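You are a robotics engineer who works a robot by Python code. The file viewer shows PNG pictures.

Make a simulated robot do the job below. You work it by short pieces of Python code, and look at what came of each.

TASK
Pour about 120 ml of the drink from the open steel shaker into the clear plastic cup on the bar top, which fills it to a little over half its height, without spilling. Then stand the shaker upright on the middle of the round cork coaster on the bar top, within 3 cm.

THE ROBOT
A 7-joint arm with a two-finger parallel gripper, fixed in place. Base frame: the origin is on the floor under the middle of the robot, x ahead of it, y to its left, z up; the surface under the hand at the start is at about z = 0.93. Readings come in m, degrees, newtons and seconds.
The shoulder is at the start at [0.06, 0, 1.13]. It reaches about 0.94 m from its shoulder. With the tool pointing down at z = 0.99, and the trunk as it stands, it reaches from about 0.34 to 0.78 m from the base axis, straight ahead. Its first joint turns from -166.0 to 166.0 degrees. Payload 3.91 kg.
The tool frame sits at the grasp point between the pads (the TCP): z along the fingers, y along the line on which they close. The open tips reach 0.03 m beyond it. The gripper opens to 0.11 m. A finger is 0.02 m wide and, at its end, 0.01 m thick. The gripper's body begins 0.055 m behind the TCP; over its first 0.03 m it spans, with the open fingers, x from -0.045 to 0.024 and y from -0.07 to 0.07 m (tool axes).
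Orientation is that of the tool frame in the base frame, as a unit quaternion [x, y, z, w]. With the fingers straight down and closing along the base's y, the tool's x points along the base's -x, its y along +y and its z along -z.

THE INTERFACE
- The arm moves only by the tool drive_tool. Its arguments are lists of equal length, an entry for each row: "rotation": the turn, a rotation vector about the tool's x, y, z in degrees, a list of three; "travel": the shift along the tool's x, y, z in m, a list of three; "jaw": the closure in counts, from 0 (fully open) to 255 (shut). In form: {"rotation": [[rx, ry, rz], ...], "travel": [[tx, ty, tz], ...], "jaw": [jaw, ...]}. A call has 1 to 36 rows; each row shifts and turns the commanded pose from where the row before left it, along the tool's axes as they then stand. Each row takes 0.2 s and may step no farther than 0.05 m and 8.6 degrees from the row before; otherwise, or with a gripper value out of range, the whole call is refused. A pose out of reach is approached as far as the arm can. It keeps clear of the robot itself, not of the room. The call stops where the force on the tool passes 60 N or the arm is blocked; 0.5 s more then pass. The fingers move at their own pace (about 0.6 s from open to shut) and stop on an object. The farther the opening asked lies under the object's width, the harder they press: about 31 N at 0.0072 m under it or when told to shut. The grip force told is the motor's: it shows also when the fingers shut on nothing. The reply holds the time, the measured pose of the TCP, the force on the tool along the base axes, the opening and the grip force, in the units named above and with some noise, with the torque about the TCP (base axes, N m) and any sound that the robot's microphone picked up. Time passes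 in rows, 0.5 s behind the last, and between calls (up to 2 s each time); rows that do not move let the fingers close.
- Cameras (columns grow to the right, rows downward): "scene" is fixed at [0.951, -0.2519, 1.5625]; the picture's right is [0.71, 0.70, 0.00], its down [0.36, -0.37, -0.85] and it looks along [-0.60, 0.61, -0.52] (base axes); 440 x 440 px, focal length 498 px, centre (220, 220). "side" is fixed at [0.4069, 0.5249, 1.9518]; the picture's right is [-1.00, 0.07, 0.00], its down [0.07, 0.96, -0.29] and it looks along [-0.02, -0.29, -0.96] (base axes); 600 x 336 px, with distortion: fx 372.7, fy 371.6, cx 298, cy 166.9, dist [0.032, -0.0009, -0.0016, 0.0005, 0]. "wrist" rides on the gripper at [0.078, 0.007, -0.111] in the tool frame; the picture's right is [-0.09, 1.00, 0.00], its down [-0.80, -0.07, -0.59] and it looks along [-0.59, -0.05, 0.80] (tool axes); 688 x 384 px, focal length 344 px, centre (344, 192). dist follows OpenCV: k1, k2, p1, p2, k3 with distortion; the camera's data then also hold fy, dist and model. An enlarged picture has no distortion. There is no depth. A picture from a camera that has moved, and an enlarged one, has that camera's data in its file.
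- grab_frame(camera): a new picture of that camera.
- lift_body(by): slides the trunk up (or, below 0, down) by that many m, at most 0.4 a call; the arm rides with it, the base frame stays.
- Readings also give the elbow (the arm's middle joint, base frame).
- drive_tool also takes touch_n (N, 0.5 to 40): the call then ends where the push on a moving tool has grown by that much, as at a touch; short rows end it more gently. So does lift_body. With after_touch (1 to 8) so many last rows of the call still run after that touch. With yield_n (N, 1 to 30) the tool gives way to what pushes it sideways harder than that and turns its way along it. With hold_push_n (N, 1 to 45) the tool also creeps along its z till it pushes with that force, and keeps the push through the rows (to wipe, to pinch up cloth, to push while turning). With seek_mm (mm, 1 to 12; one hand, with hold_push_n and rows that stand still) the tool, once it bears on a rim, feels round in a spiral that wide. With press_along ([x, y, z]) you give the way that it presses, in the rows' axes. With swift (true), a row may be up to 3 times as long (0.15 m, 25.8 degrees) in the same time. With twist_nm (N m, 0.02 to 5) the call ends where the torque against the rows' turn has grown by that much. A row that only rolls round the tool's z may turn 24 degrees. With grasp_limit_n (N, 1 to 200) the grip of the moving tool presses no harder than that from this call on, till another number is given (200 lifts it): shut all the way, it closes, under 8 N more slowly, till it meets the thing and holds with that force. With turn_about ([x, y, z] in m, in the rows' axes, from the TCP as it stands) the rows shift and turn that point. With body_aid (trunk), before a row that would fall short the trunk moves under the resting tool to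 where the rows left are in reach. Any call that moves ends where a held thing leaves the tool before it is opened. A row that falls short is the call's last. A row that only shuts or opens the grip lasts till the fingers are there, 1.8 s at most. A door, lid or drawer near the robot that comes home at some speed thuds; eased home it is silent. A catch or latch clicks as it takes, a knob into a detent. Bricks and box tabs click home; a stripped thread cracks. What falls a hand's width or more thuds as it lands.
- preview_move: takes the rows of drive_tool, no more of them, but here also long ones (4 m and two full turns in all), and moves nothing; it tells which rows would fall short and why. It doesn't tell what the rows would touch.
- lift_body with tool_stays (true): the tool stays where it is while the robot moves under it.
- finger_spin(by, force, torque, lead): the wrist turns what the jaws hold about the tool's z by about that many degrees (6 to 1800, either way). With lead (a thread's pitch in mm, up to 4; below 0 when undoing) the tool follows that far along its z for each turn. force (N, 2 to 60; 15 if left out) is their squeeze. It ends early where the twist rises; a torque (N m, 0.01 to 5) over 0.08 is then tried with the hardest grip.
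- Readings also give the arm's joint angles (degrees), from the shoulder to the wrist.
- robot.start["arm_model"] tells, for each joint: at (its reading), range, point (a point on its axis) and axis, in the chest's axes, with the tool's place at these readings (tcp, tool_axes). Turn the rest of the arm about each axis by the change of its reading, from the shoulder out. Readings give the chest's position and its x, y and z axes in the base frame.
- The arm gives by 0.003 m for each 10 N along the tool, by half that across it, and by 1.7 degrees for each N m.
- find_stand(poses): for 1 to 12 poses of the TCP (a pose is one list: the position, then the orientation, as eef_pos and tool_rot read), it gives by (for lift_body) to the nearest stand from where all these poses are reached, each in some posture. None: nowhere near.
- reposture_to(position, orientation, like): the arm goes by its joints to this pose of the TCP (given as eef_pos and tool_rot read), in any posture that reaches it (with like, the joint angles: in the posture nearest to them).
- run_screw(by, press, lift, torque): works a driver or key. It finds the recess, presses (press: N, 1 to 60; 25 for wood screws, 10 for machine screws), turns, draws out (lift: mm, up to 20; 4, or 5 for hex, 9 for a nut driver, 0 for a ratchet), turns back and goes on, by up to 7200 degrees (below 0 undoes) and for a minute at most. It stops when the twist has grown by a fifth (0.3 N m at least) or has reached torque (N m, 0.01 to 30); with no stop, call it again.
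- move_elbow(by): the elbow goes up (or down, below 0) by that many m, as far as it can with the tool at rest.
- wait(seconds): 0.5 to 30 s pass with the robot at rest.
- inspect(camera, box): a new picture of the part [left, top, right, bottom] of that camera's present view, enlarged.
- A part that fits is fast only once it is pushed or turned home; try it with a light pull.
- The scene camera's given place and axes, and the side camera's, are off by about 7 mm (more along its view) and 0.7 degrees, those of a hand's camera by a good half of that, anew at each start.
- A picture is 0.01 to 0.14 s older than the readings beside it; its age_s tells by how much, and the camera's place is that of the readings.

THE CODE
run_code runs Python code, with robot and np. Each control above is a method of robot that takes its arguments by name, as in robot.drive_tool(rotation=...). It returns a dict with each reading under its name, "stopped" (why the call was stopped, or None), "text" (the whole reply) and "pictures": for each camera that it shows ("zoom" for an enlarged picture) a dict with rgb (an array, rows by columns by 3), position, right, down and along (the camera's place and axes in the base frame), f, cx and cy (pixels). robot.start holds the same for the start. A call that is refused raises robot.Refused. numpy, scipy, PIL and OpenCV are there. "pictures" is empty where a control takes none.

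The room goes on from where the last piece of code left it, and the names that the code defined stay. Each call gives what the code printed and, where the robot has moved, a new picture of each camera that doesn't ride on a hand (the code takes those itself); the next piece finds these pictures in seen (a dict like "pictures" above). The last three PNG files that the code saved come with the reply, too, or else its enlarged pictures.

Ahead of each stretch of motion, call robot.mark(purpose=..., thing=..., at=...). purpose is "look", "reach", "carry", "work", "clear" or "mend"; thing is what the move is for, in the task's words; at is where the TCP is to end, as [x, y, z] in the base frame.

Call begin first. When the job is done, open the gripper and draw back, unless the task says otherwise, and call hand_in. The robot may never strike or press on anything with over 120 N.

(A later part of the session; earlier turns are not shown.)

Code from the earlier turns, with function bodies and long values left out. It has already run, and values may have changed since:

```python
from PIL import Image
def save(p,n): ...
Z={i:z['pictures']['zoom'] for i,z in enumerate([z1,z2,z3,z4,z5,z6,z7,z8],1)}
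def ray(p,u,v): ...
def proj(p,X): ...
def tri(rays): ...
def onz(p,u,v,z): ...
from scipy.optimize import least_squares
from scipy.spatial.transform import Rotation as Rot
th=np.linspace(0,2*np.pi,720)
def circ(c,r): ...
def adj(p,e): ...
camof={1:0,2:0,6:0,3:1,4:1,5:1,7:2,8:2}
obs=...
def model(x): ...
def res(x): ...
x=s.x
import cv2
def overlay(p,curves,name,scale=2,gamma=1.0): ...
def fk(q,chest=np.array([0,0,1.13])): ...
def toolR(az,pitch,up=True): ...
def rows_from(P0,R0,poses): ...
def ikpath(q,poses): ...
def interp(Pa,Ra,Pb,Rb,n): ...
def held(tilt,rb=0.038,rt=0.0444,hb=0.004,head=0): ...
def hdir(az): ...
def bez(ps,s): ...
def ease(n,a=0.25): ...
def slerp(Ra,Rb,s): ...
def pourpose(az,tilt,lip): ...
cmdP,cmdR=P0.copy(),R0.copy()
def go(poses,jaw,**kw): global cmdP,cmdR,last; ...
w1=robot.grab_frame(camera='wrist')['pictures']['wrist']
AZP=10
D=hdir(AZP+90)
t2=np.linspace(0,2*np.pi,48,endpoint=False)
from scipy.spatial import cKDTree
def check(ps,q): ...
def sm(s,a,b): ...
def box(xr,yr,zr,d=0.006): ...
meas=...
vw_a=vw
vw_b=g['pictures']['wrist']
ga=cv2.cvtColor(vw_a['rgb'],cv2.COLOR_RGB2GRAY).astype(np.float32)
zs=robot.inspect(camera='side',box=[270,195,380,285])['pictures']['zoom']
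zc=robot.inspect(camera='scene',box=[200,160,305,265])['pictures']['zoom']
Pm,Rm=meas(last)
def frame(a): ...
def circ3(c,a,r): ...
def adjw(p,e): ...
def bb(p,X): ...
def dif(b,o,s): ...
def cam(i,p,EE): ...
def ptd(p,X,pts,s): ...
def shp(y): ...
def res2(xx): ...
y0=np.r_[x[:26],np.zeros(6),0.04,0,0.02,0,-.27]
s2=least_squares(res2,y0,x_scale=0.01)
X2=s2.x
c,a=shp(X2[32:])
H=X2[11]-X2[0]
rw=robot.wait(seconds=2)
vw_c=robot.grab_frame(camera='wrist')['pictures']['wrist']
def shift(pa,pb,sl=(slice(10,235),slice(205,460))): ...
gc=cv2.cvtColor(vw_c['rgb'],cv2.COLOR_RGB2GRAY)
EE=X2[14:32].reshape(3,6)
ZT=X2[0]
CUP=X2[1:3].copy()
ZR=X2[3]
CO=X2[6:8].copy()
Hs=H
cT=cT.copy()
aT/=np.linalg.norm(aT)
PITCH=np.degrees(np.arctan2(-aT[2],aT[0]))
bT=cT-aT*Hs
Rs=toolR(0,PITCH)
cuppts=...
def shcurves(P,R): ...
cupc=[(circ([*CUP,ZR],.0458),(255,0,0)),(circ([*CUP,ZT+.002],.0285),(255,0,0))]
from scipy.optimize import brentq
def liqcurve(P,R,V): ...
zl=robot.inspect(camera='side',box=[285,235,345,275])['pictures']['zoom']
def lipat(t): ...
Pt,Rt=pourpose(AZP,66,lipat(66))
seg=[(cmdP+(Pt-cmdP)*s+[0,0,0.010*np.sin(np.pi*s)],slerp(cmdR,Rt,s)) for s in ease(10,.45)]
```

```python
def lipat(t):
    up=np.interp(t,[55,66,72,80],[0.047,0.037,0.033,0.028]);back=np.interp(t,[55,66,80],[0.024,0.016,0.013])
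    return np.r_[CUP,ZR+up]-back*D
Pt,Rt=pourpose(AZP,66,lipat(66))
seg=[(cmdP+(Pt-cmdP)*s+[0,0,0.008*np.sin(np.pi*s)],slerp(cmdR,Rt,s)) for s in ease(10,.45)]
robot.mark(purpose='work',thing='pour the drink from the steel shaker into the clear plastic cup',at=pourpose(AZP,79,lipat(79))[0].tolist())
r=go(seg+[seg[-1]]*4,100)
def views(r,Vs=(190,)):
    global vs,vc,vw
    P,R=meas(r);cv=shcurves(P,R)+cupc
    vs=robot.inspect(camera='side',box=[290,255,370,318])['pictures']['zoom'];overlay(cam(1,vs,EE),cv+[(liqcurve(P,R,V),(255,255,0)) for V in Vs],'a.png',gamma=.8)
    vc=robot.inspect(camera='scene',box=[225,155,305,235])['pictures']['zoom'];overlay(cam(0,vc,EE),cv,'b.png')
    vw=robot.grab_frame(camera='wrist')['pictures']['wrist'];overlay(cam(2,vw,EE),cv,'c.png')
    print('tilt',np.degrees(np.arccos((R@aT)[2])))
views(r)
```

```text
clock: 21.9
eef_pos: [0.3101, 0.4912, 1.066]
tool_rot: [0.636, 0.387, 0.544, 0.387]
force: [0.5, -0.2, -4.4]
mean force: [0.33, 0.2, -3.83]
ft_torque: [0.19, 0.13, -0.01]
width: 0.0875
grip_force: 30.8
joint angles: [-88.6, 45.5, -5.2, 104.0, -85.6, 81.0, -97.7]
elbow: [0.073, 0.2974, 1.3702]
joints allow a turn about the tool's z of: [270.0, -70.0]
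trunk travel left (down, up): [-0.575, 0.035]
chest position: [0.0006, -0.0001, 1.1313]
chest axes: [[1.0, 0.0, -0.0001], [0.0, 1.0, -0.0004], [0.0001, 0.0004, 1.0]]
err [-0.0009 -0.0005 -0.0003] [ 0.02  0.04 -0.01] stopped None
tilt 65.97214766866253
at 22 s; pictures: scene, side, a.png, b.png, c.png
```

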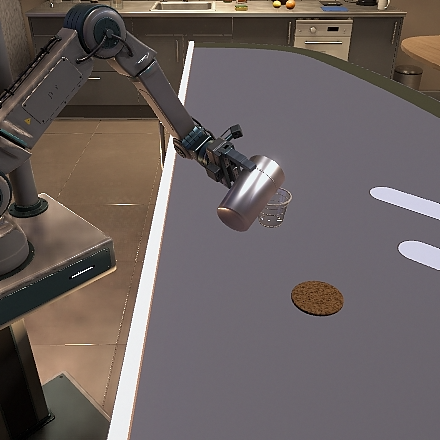

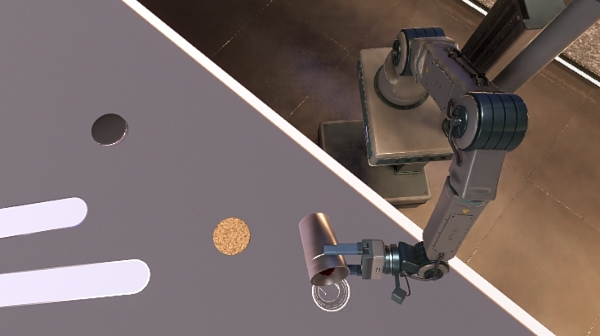

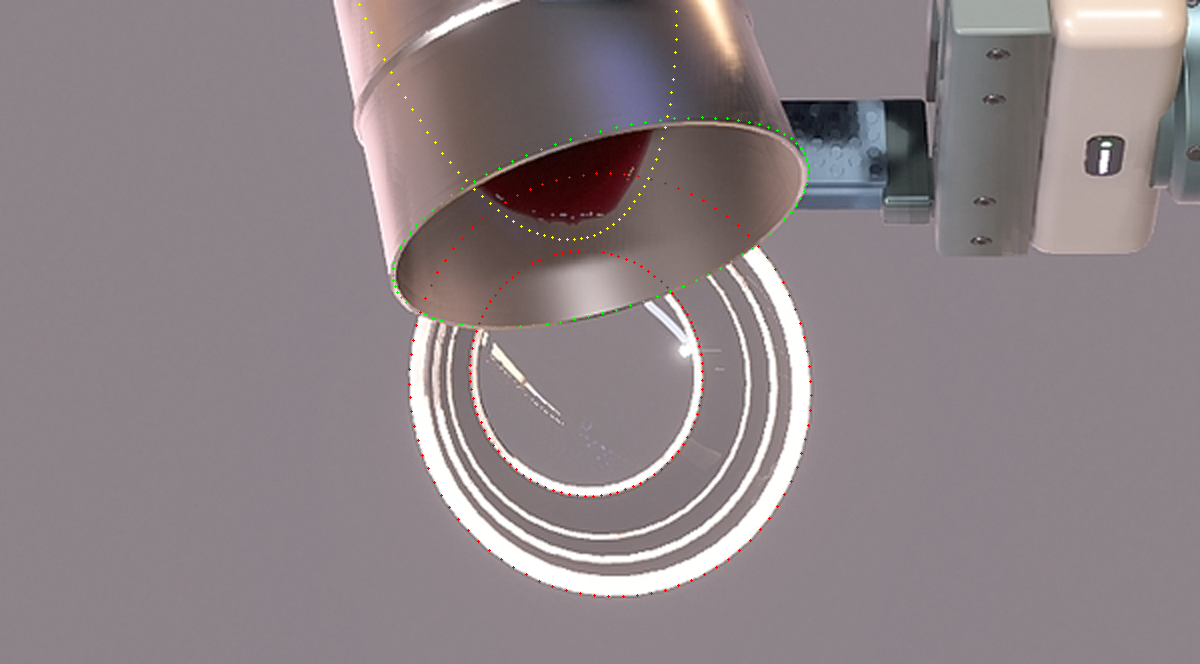

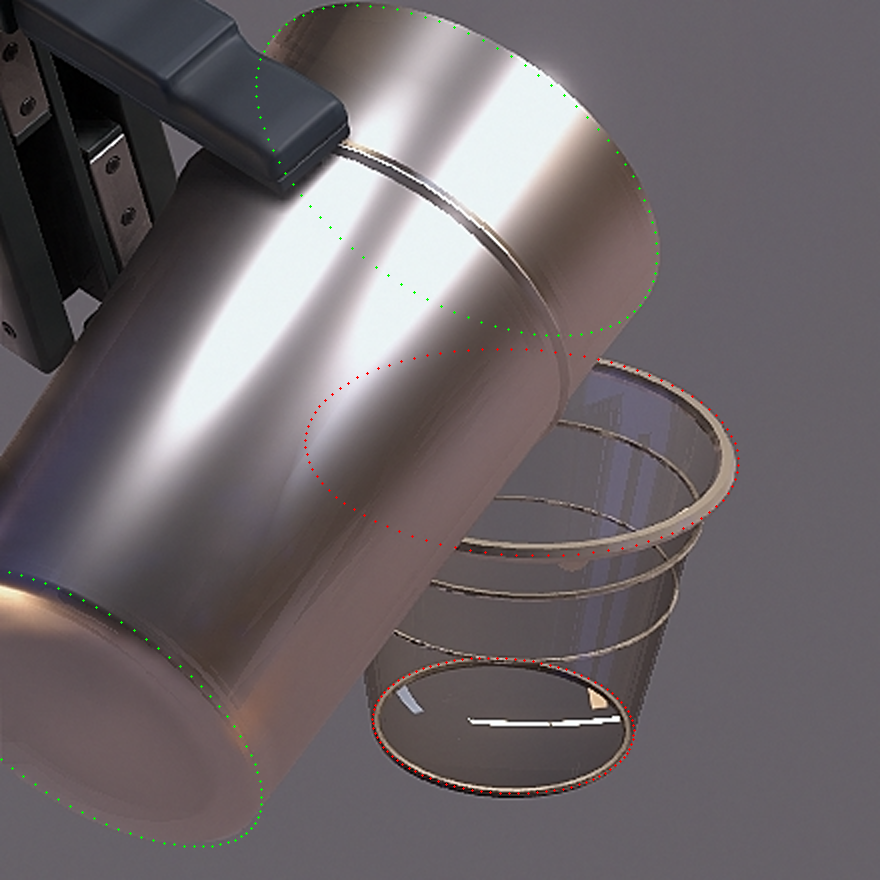

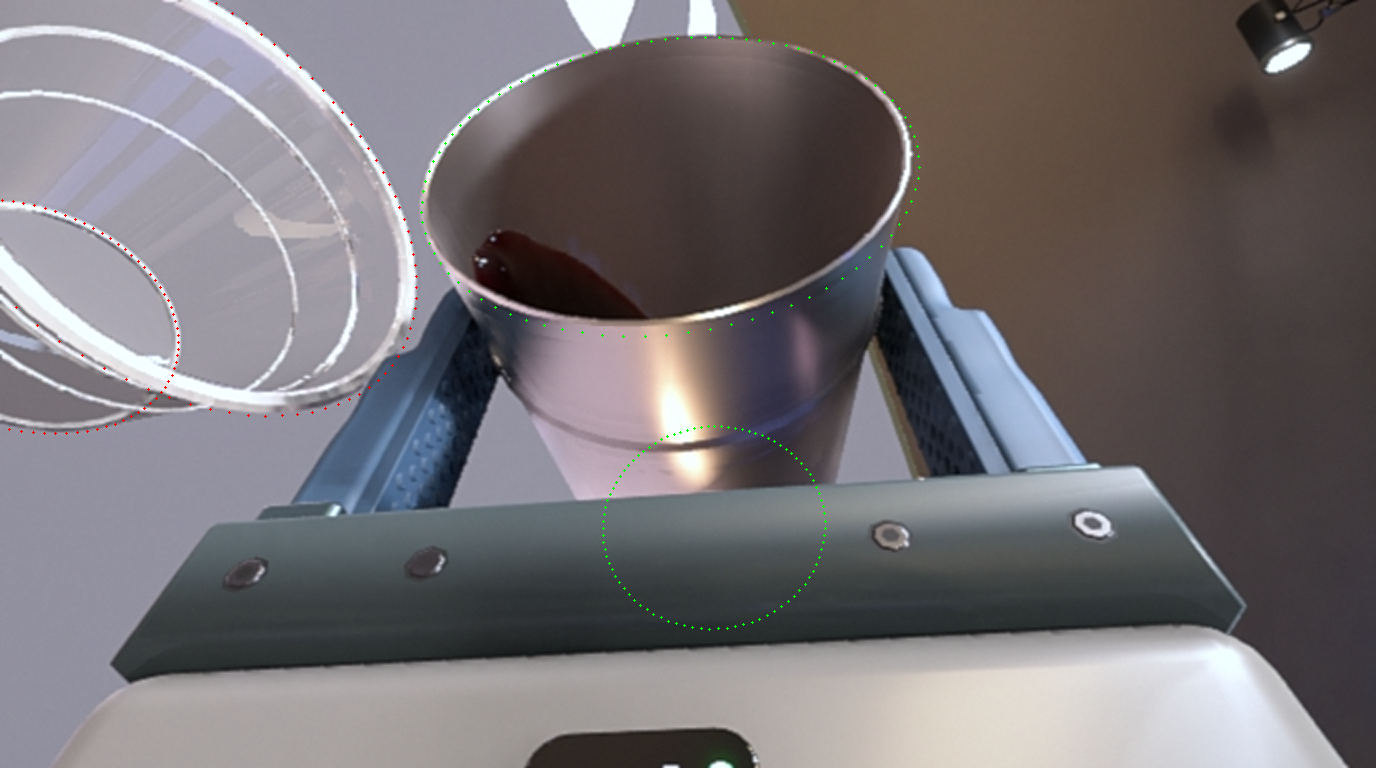

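```python
ts=[66.4,67.2,68.1,68.9,69.6,70.2,70.7,71.15,71.6,72.05,72.5,72.95,73.4,73.85,74.3,74.75,75.2,75.6,76.0,76.3,76.5]
ps=[pourpose(AZP,t,lipat(t)) for t in ts]
r=go(ps+[ps[-1]]*4,100)
cupc0=list(cupc)
def cupr(h): return 0.0275+0.21*h
def cuph(V): return ((V*1e-6/4.987+0.0275**3)**(1/3)-0.0275)/0.21
def lev(V,col): h=cuph(V);return (circ([*CUP,ZT+.0015+h],cupr(h)),col)
cupc=cupc0+[lev(90,(0,255,255)),lev(120,(255,255,0))]
views(r,())
```

```text
clock: 27.4
eef_pos: [0.3088, 0.4998, 1.0683]
tool_rot: [0.588, 0.431, 0.518, 0.447]
force: [0.6, 0.7, -3.1]
mean force: [0.1, -0.28, -3.54]
ft_torque: [0.15, 0.14, 0.0]
width: 0.0877
grip_force: 31.3
joint angles: [-89.2, 47.3, -5.6, 101.8, -86.0, 83.4, -108.2]
elbow: [0.0673, 0.3055, 1.3599]
joints allow a turn about the tool's z of: [280.0, -60.0]
trunk travel left (down, up): [-0.575, 0.035]
chest position: [0.0006, -0.0001, 1.1313]
chest axes: [[1.0, 0.0, -0.0001], [0.0, 1.0, -0.0005], [0.0001, 0.0005, 1.0]]
err [-0.0008 -0.      0.0005] [-0.06  0.09  0.42] stopped None
tilt 76.54221539838437
at 30 s; pictures: scene, side, a.png, b.png, c.png
```

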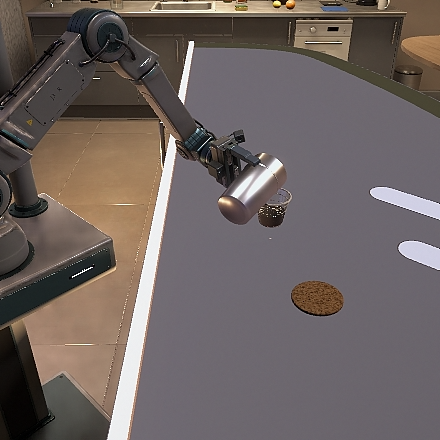

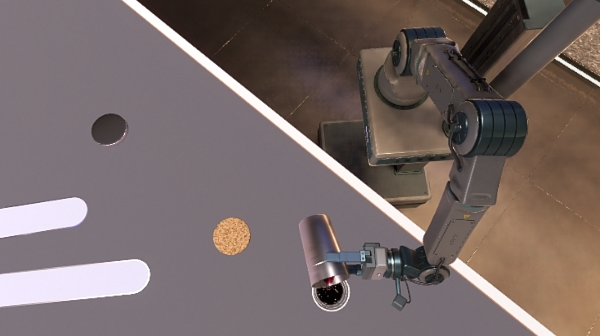

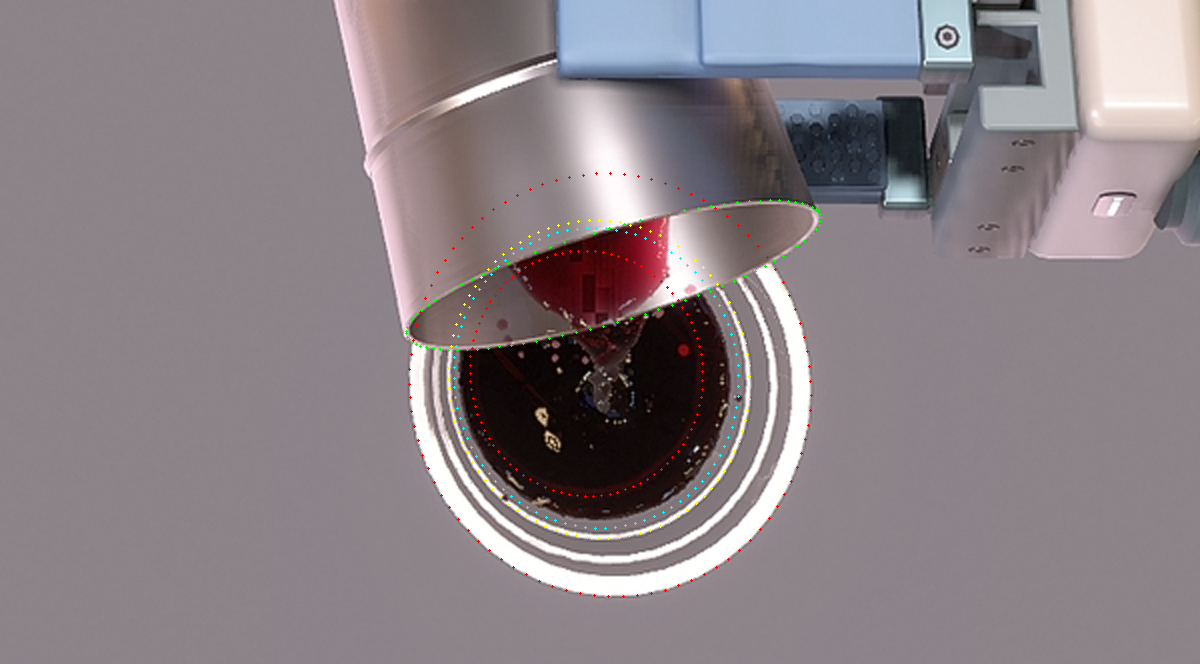

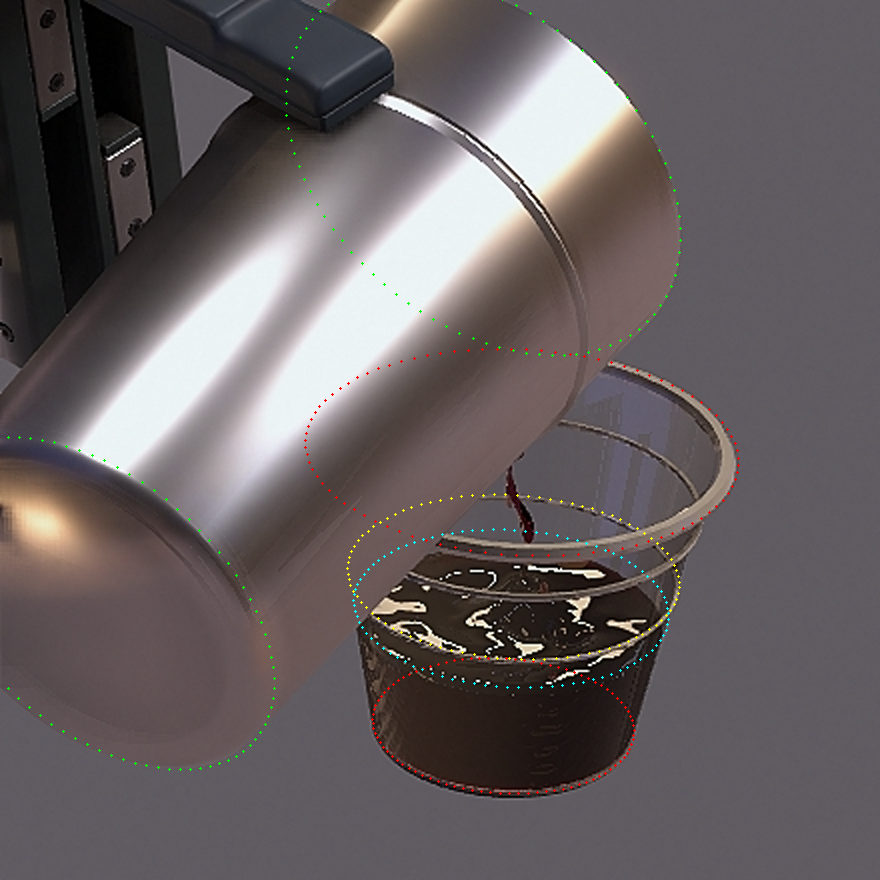

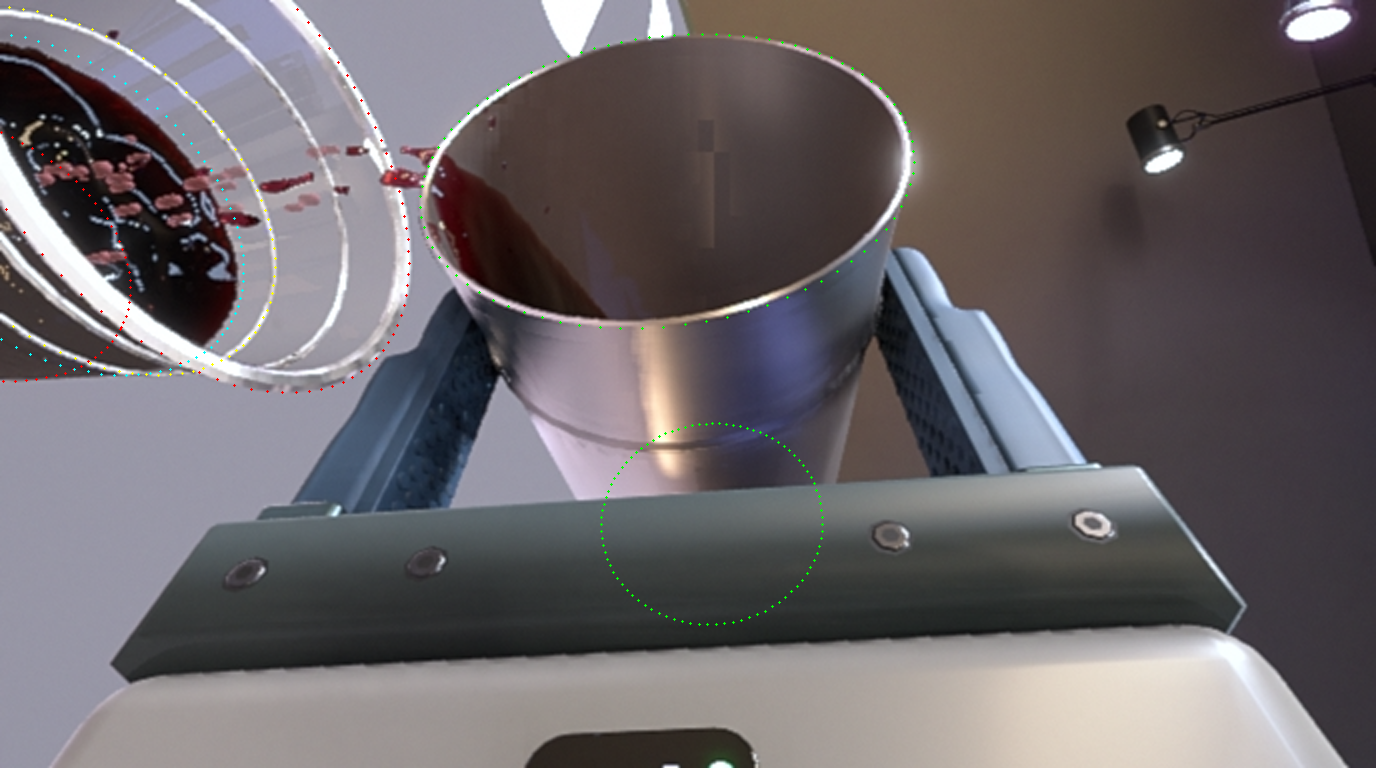

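```python
def cupviews(levels):
    global c1,c2,c3
    cv=[(circ([*CUP,ZT+h],0.0264+0.21*(h-.0015)),col) for h,col in levels]
    c1=robot.inspect(camera='scene',box=[245,180,300,245])['pictures']['zoom'];overlay(cam(0,c1,EE),cv,'a.png',gamma=.7)
    c2=robot.inspect(camera='side',box=[305,272,357,314])['pictures']['zoom'];overlay(cam(1,c2,EE),cv,'b.png',gamma=.7)
    c3=robot.inspect(camera='wrist',box=[0,0,300,200])['pictures']['zoom'];overlay(cam(2,c3,EE),cv,'c.png',gamma=.7)
cupviews([(0.030,(0,255,255)),(0.040,(255,255,0))])
for h in(.026,.028,.03,.032,.036,.038,.04,.042,.044):
    r0=.0264;r1=r0+.21*(h-.0015);print(h,round(np.pi*(h-.0015)/3*(r0*r0+r0*r1+r1*r1)*1e6,1))
```

```text
0.026 64.8
0.028 71.1
0.03 77.6
0.032 84.3
0.036 98.2
0.038 105.4
0.04 112.7
0.042 120.3
0.044 128.1
at 34 s; pictures: a.png, b.png, c.png
```

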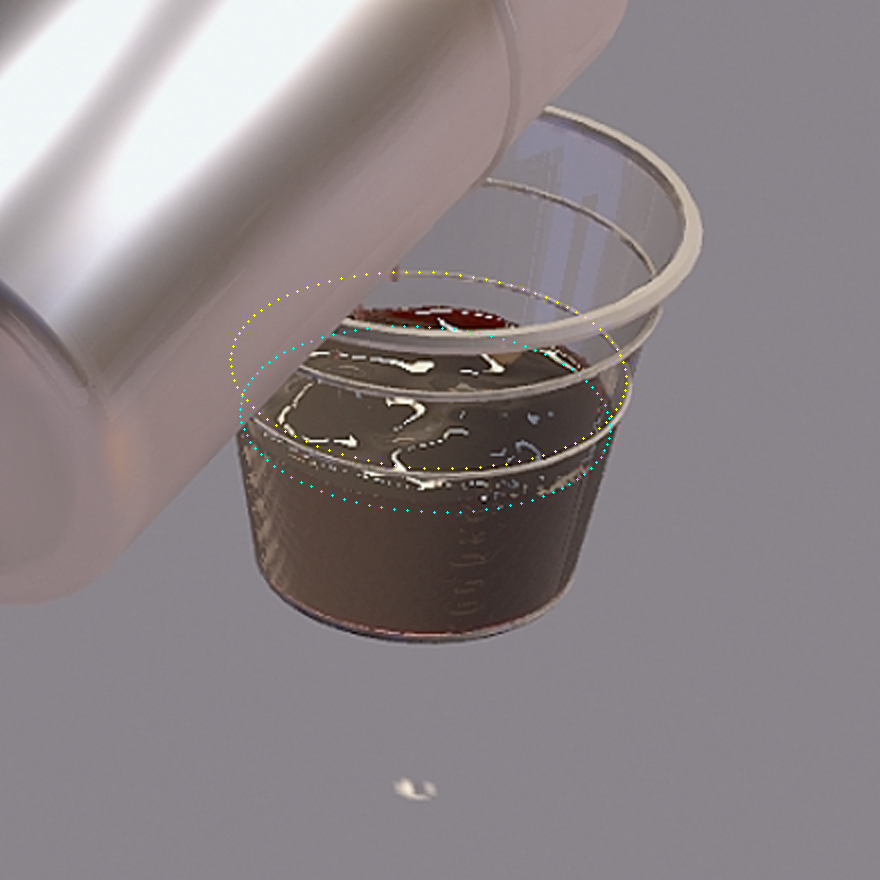

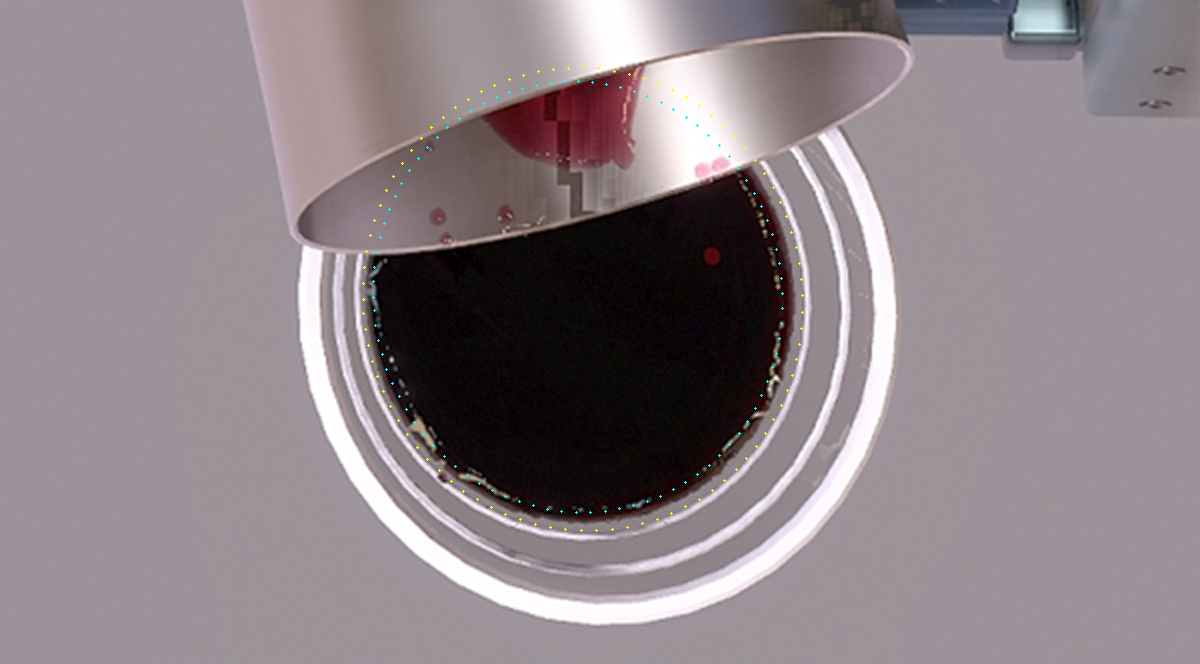

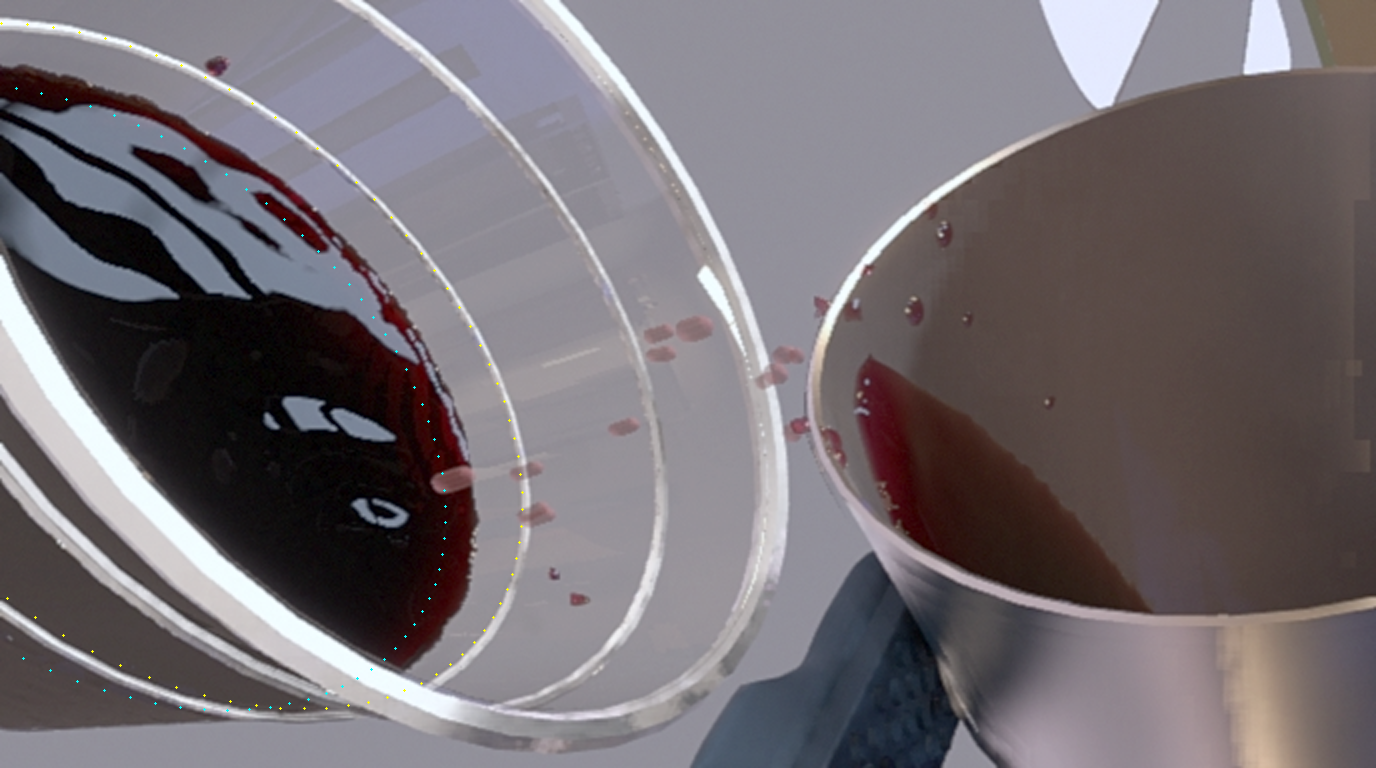

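```python
from scipy.interpolate import RegularGridInterpolator
tg=np.arange(62,85.1,.5);hg=np.linspace(0,.014,15);HT=np.array([[held(t,head=h) for h in hg] for t in tg]);HI=RegularGridInterpolator((tg,),HT)
def simu(V0,tt,aa,T,k=.62):
    V=V0
    for t in np.arange(21.9,T,.04):
        h=np.interp(V,HI([np.interp(t-.27,tt,aa)])[0],hg);V-=k*h*h*1e6*.04
    return V0-V
tt0=list(21.9+.2*np.arange(len(ts)+1));aa0=[66]+ts
V0=brentq(lambda v:simu(v,tt0,aa0,33.3)-91,170,220,xtol=.2);print('V0',V0,'at 28.2',simu(V0,tt0,aa0,28.2))
def prof(pk): return [76.5+(pk-76.5)*s for s in ease(6,.4)]+[pk]*6+[pk+(68-pk)*s for s in ease(7,.4)]
def fin(pk):
    p=prof(pk);return simu(V0,tt0+list(35+.2*np.arange(len(p)+1)),aa0+[76.5]+p,41)
pk=brentq(lambda p:fin(p)-120,78,83,xtol=.03);print('peak',pk)
pk=min(pk,80.8)
ps=[pourpose(AZP,t,lipat(t)) for t in prof(pk)]
r=go(ps,100)
rw=robot.wait(seconds=1.5);print(rw['mean force'])
cupviews([(0.036,(0,255,255)),(0.042,(255,255,0))])
```

```text
V0 201.88557447455136 at 28.2 72.83928851123036
peak 80.05965599990195
clock: 40.2
eef_pos: [0.3093, 0.4916, 1.0678]
tool_rot: [0.627, 0.396, 0.54, 0.399]
force: [-0.1, 0.1, -3.4]
ft_torque: [0.15, 0.04, 0.01]
width: 0.0877
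grip_force: 31.2
joint angles: [-88.7, 45.8, -5.2, 103.6, -85.7, 81.7, -99.8]
elbow: [0.0693, 0.3023, 1.369]
joints allow a turn about the tool's z of: [270.0, -70.0]
trunk travel left (down, up): [-0.575, 0.035]
chest position: [0.0006, -0.0001, 1.1313]
chest axes: [[1.0, 0.0, -0.0001], [0.0, 1.0, -0.0004], [0.0001, 0.0004, 1.0]]
err [-0.0015 -0.0015  0.0012] [-0.02 -0.01  0.12] stopped None
[-0.07, 0.02, -2.95]
at 42 s; pictures: scene, side, a.png, b.png, c.png
```

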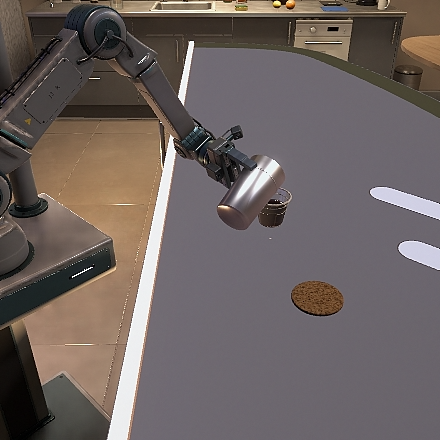

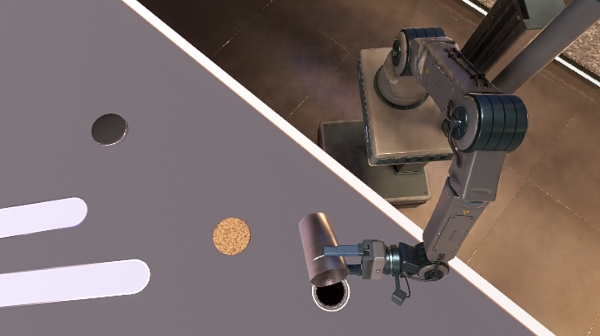

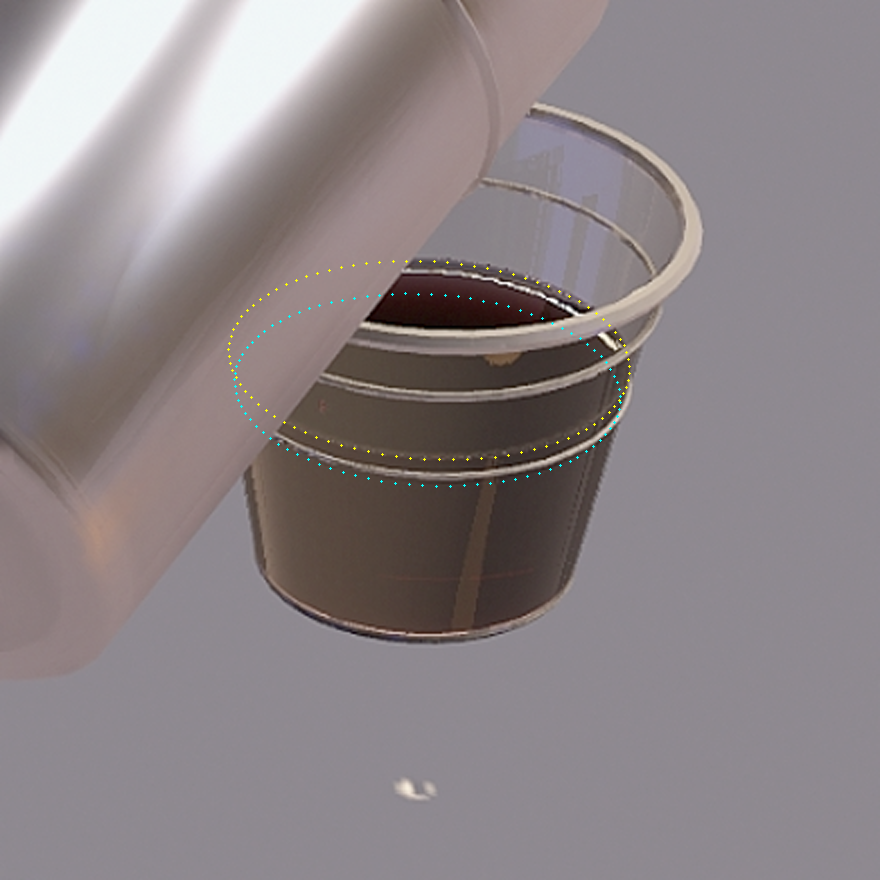

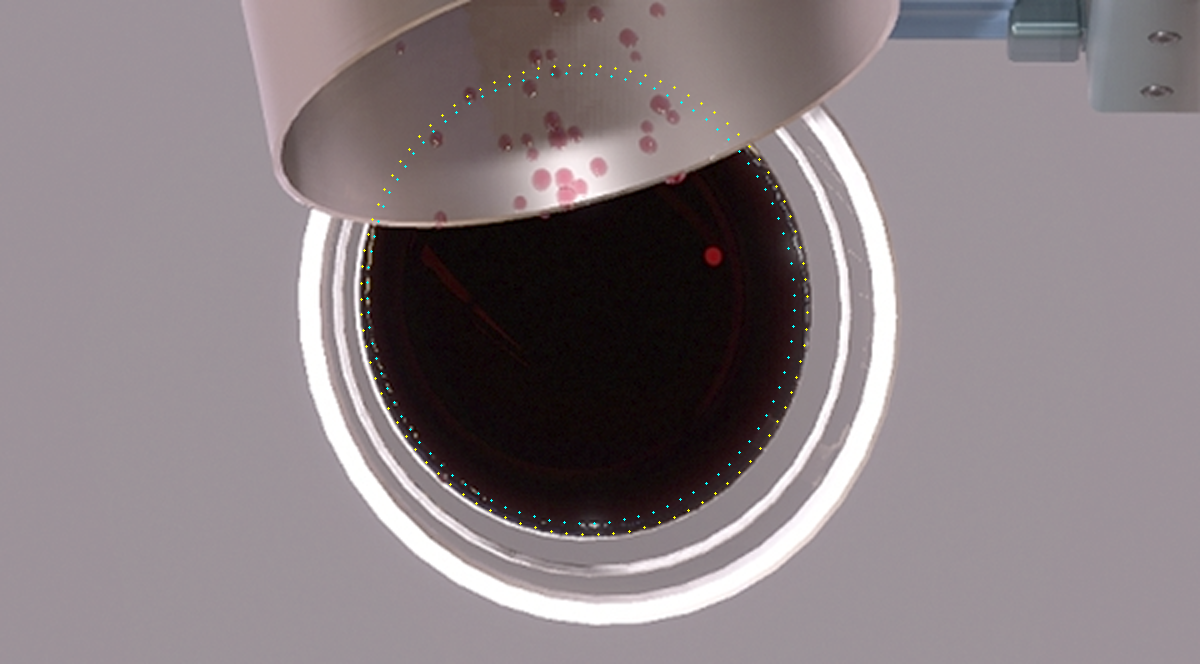

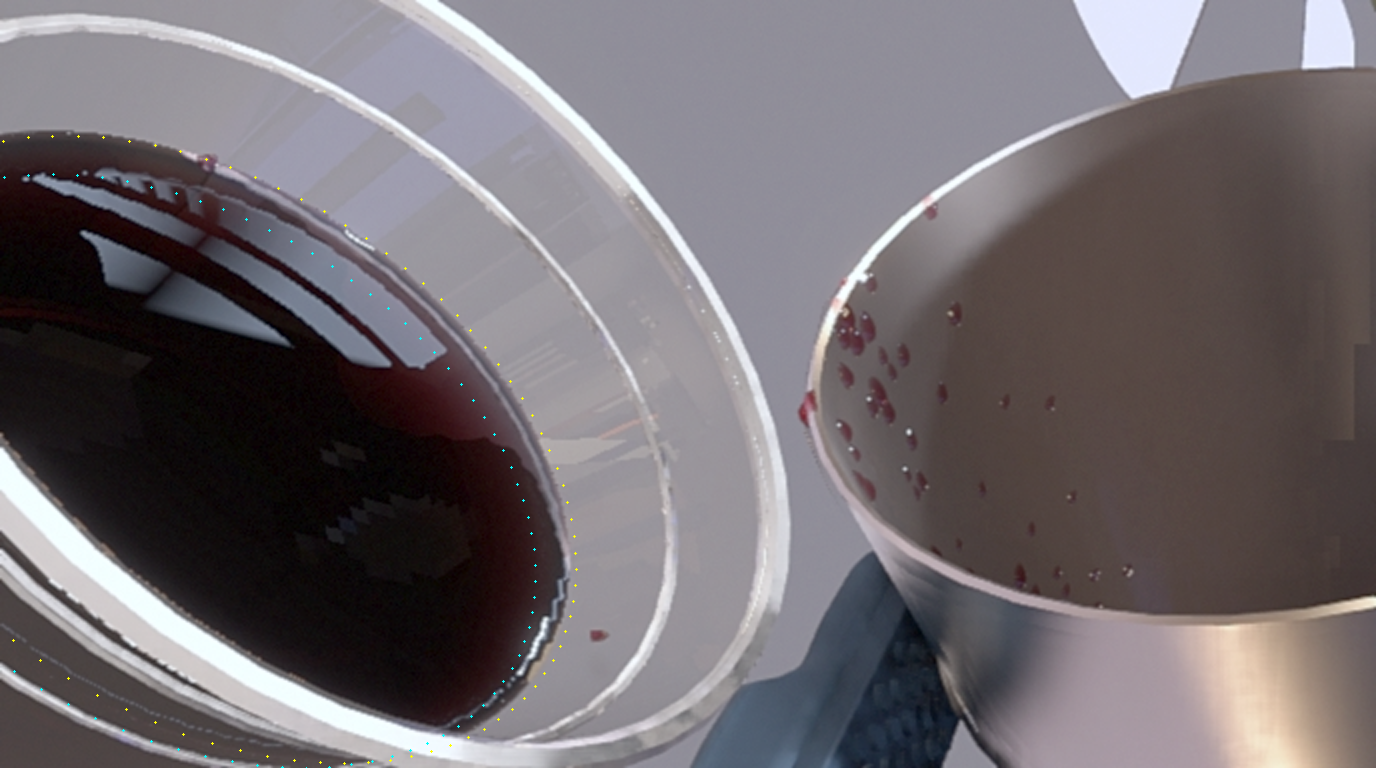

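```python
B0=cmdP+cmdR@bT;ZC=ZT+0.0045
c0=B0[2]-0.039*np.sin(np.radians(68))-ZT
back=[];N=28
for i,s in enumerate(ease(N,0.3)):
    u=(i+1)/N
    t=68*(1-s)
    sx=sm(u,0,0.92)
    xy=bez([B0[:2],B0[:2]+[0.04,-0.035],CO+[-0.07,-0.02],CO],sx)
    cl=0.0115+(c0-0.0115)*(1-sm(u,0.1,0.85))
    R=Rot.from_rotvec(-hdir(AZP)*np.radians(t)).as_matrix()@toolR(AZP,PITCH)
    back.append((np.r_[xy,ZT+cl+0.039*np.sin(np.radians(t))]-R@bT,R))
check(back,rw['joint angles'])
print([np.round((P+R@bT)[:2]-CO,3).tolist() for P,R in back[14:]])
```

```text
[0.311 0.492 1.067] tilt 67.7 sh-table 0.056 sh-cup 0.024 hand-table 0.061 hand-cup 0.01 [ -89.   46.   -5.  103.  -86.   81. -100.] 0.0
[0.313 0.491 1.068] tilt 66.9 sh-table 0.056 sh-cup 0.026 hand-table 0.062 hand-cup 0.012 [-88.  45.  -5. 104. -86.  81. -99.] 0.0
[0.316 0.487 1.071] tilt 65.5 sh-table 0.056 sh-cup 0.029 hand-table 0.065 hand-cup 0.015 [-88.  45.  -5. 105. -86.  80. -97.] 0.0
[0.32  0.483 1.073] tilt 63.6 sh-table 0.056 sh-cup 0.033 hand-table 0.067 hand-cup 0.018 [-88.  44.  -5. 106. -87.  80. -95.] 0.0
[0.325 0.479 1.076] tilt 61.2 sh-table 0.055 sh-cup 0.038 hand-table 0.07 hand-cup 0.022 [-87.  43.  -6. 107. -87.  79. -93.] 0.0
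[0.332 0.474 1.078] tilt 58.6 sh-table 0.053 sh-cup 0.043 hand-table 0.073 hand-cup 0.026 [-86.  42.  -6. 108. -88.  77. -90.] 0.0
[0.341 0.468 1.08 ] tilt 55.7 sh-table 0.051 sh-cup 0.049 hand-table 0.075 hand-cup 0.031 [-86.  41.  -6. 109. -89.  76. -87.] 0.0
[0.35  0.463 1.082] tilt 52.6 sh-table 0.049 sh-cup 0.056 hand-table 0.078 hand-cup 0.036 [-85.  40.  -7. 110. -90.  74. -84.] 0.0
[0.361 0.457 1.083] tilt 49.5 sh-table 0.047 sh-cup 0.063 hand-table 0.08 hand-cup 0.04 [-83.  39.  -7. 111. -92.  73. -81.] 0.0
[0.374 0.453 1.083] tilt 46.4 sh-table 0.044 sh-cup 0.07 hand-table 0.082 hand-cup 0.041 [-82.  38.  -7. 112. -93.  71. -77.] 0.0
[0.387 0.448 1.083] tilt 43.3 sh-table 0.041 sh-cup 0.079 hand-table 0.084 hand-cup 0.042 [-81.  38.  -8. 113. -95.  69. -74.] 0.0
[0.401 0.444 1.082] tilt 40.2 sh-table 0.038 sh-cup 0.088 hand-table 0.085 hand-cup 0.045 [-79.  38.  -8. 113. -97.  67. -70.] 0.0
[0.416 0.441 1.082] tilt 37.1 sh-table 0.035 sh-cup 0.098 hand-table 0.086 hand-cup 0.048 [-78.  38.  -9. 113. -99.  65. -67.] 0.0
[0.431 0.438 1.08 ] tilt 34.0 sh-table 0.032 sh-cup 0.108 hand-table 0.087 hand-cup 0.051 [ -76.   38.   -9.  113. -101.   63.  -63.] 0.0
[0.446 0.435 1.079] tilt 30.9 sh-table 0.028 sh-cup 0.119 hand-table 0.088 hand-cup 0.054 [ -74.   38.  -10.  113. -104.   61.  -60.] 0.0
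[0.461 0.432 1.077] tilt 27.8 sh-table 0.025 sh-cup 0.13 hand-table 0.088 hand-cup 0.057 [ -73.   38.  -10.  113. -106.   59.  -56.] 0.0
[0.476 0.43  1.075] tilt 24.7 sh-table 0.022 sh-cup 0.141 hand-table 0.089 hand-cup 0.06 [ -71.   38.  -10.  112. -108.   58.  -52.] 0.0
[0.489 0.427 1.073] tilt 21.6 sh-table 0.02 sh-cup 0.152 hand-table 0.09 hand-cup 0.064 [ -69.   38.  -11.  112. -111.   56.  -49.] 0.0
[0.501 0.424 1.07 ] tilt 18.5 sh-table 0.017 sh-cup 0.162 hand-table 0.09 hand-cup 0.069 [ -67.   39.  -11.  111. -113.   55.  -45.] 0.0
[0.513 0.42  1.068] tilt 15.4 sh-table 0.015 sh-cup 0.171 hand-table 0.091 hand-cup 0.075 [ -66.   39.  -10.  111. -115.   53.  -41.] 0.0
[0.522 0.417 1.066] tilt 12.3 sh-table 0.014 sh-cup 0.18 hand-table 0.092 hand-cup 0.081 [ -64.   39.  -10.  111. -118.   53.  -36.] 0.0
[0.53  0.413 1.064] tilt 9.4 sh-table 0.012 sh-cup 0.188 hand-table 0.093 hand-cup 0.088 [ -63.   39.  -10.  111. -120.   52.  -32.] 0.0
[0.537 0.409 1.062] tilt 6.8 sh-table 0.012 sh-cup 0.194 hand-table 0.095 hand-cup 0.094 [ -61.   39.  -10.  111. -123.   51.  -29.] 0.0
[0.542 0.406 1.061] tilt 4.4 sh-table 0.011 sh-cup 0.199 hand-table 0.096 hand-cup 0.099 [ -60.   39.   -9.  112. -125.   51.  -25.] 0.0
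[0.545 0.403 1.06 ] tilt 2.5 sh-table 0.012 sh-cup 0.202 hand-table 0.097 hand-cup 0.103 [ -59.   39.   -9.  112. -126.   51.  -23.] 0.0
[0.546 0.4   1.059] tilt 1.1 sh-table 0.011 sh-cup 0.204 hand-table 0.098 hand-cup 0.105 [ -59.   39.   -9.  113. -127.   51.  -21.] 0.0
[0.546 0.399 1.058] tilt 0.3 sh-table 0.011 sh-cup 0.204 hand-table 0.099 hand-cup 0.107 [ -58.   39.   -9.  113. -128.   51.  -19.] 0.0
[0.546 0.398 1.058] tilt 0.0 sh-table 0.011 sh-cup 0.204 hand-table 0.099 hand-cup 0.107 [ -58.   39.   -8.  113. -128.   51.  -19.] 0.0
max step 3.1035502114655507 0.01550646383465461
[[-0.089, -0.022], [-0.076, -0.019], [-0.062, -0.016], [-0.05, -0.013], [-0.038, -0.01], [-0.028, -0.008], [-0.02, -0.005], [-0.012, -0.004], [-0.007, -0.002], [-0.003, -0.001], [-0.001, -0.0], [0.0, 0.0], [0.0, 0.0], [0.0, 0.0]]
at 42 s; pictures: none, as the robot has not moved
```

```python
Rc=toolR(AZP,PITCH);Pc=np.r_[CO,ZC]-Rc@bT
robot.mark(purpose='carry',thing='steel shaker to the round cork coaster',at=Pc.tolist())
r=go(back,100)
P,R=meas(r);cv=shcurves(P,R)+[(circ([*CO,ZC],.0495),(255,0,0))]
vs=robot.inspect(camera='side',box=[180,190,300,270])['pictures']['zoom'];overlay(cam(1,vs,EE),cv,'a.png')
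vc=robot.inspect(camera='scene',box=[245,195,375,325])['pictures']['zoom'];overlay(cam(0,vc,EE),cv,'b.png')
vw=robot.grab_frame(camera='wrist')['pictures']['wrist'];overlay(cam(2,vw,EE),cv,'c.png')
```

```text
clock: 48.2
eef_pos: [0.5453, 0.3975, 1.0583]
tool_rot: [0.792, 0.07, 0.604, -0.052]
force: [-0.7, -0.1, -2.9]
ft_torque: [-0.02, 0.07, 0.01]
width: 0.0877
grip_force: 30.7
joint angles: [-59.0, 39.1, -9.6, 113.4, -128.6, 50.9, -18.1]
elbow: [0.2011, 0.226, 1.4029]
joints allow a turn about the tool's z of: [250.0, -220.0]
trunk travel left (down, up): [-0.575, 0.035]
chest position: [0.0008, -0.0001, 1.1314]
chest axes: [[1.0, 0.0, -0.0003], [0.0, 1.0, -0.0004], [0.0003, 0.0004, 1.0]]
err [-0.0009 -0.0004  0.0003] [-0.12 -0.04  0.01] stopped None
at 48 s; pictures: scene, side, a.png, b.png, c.png
```

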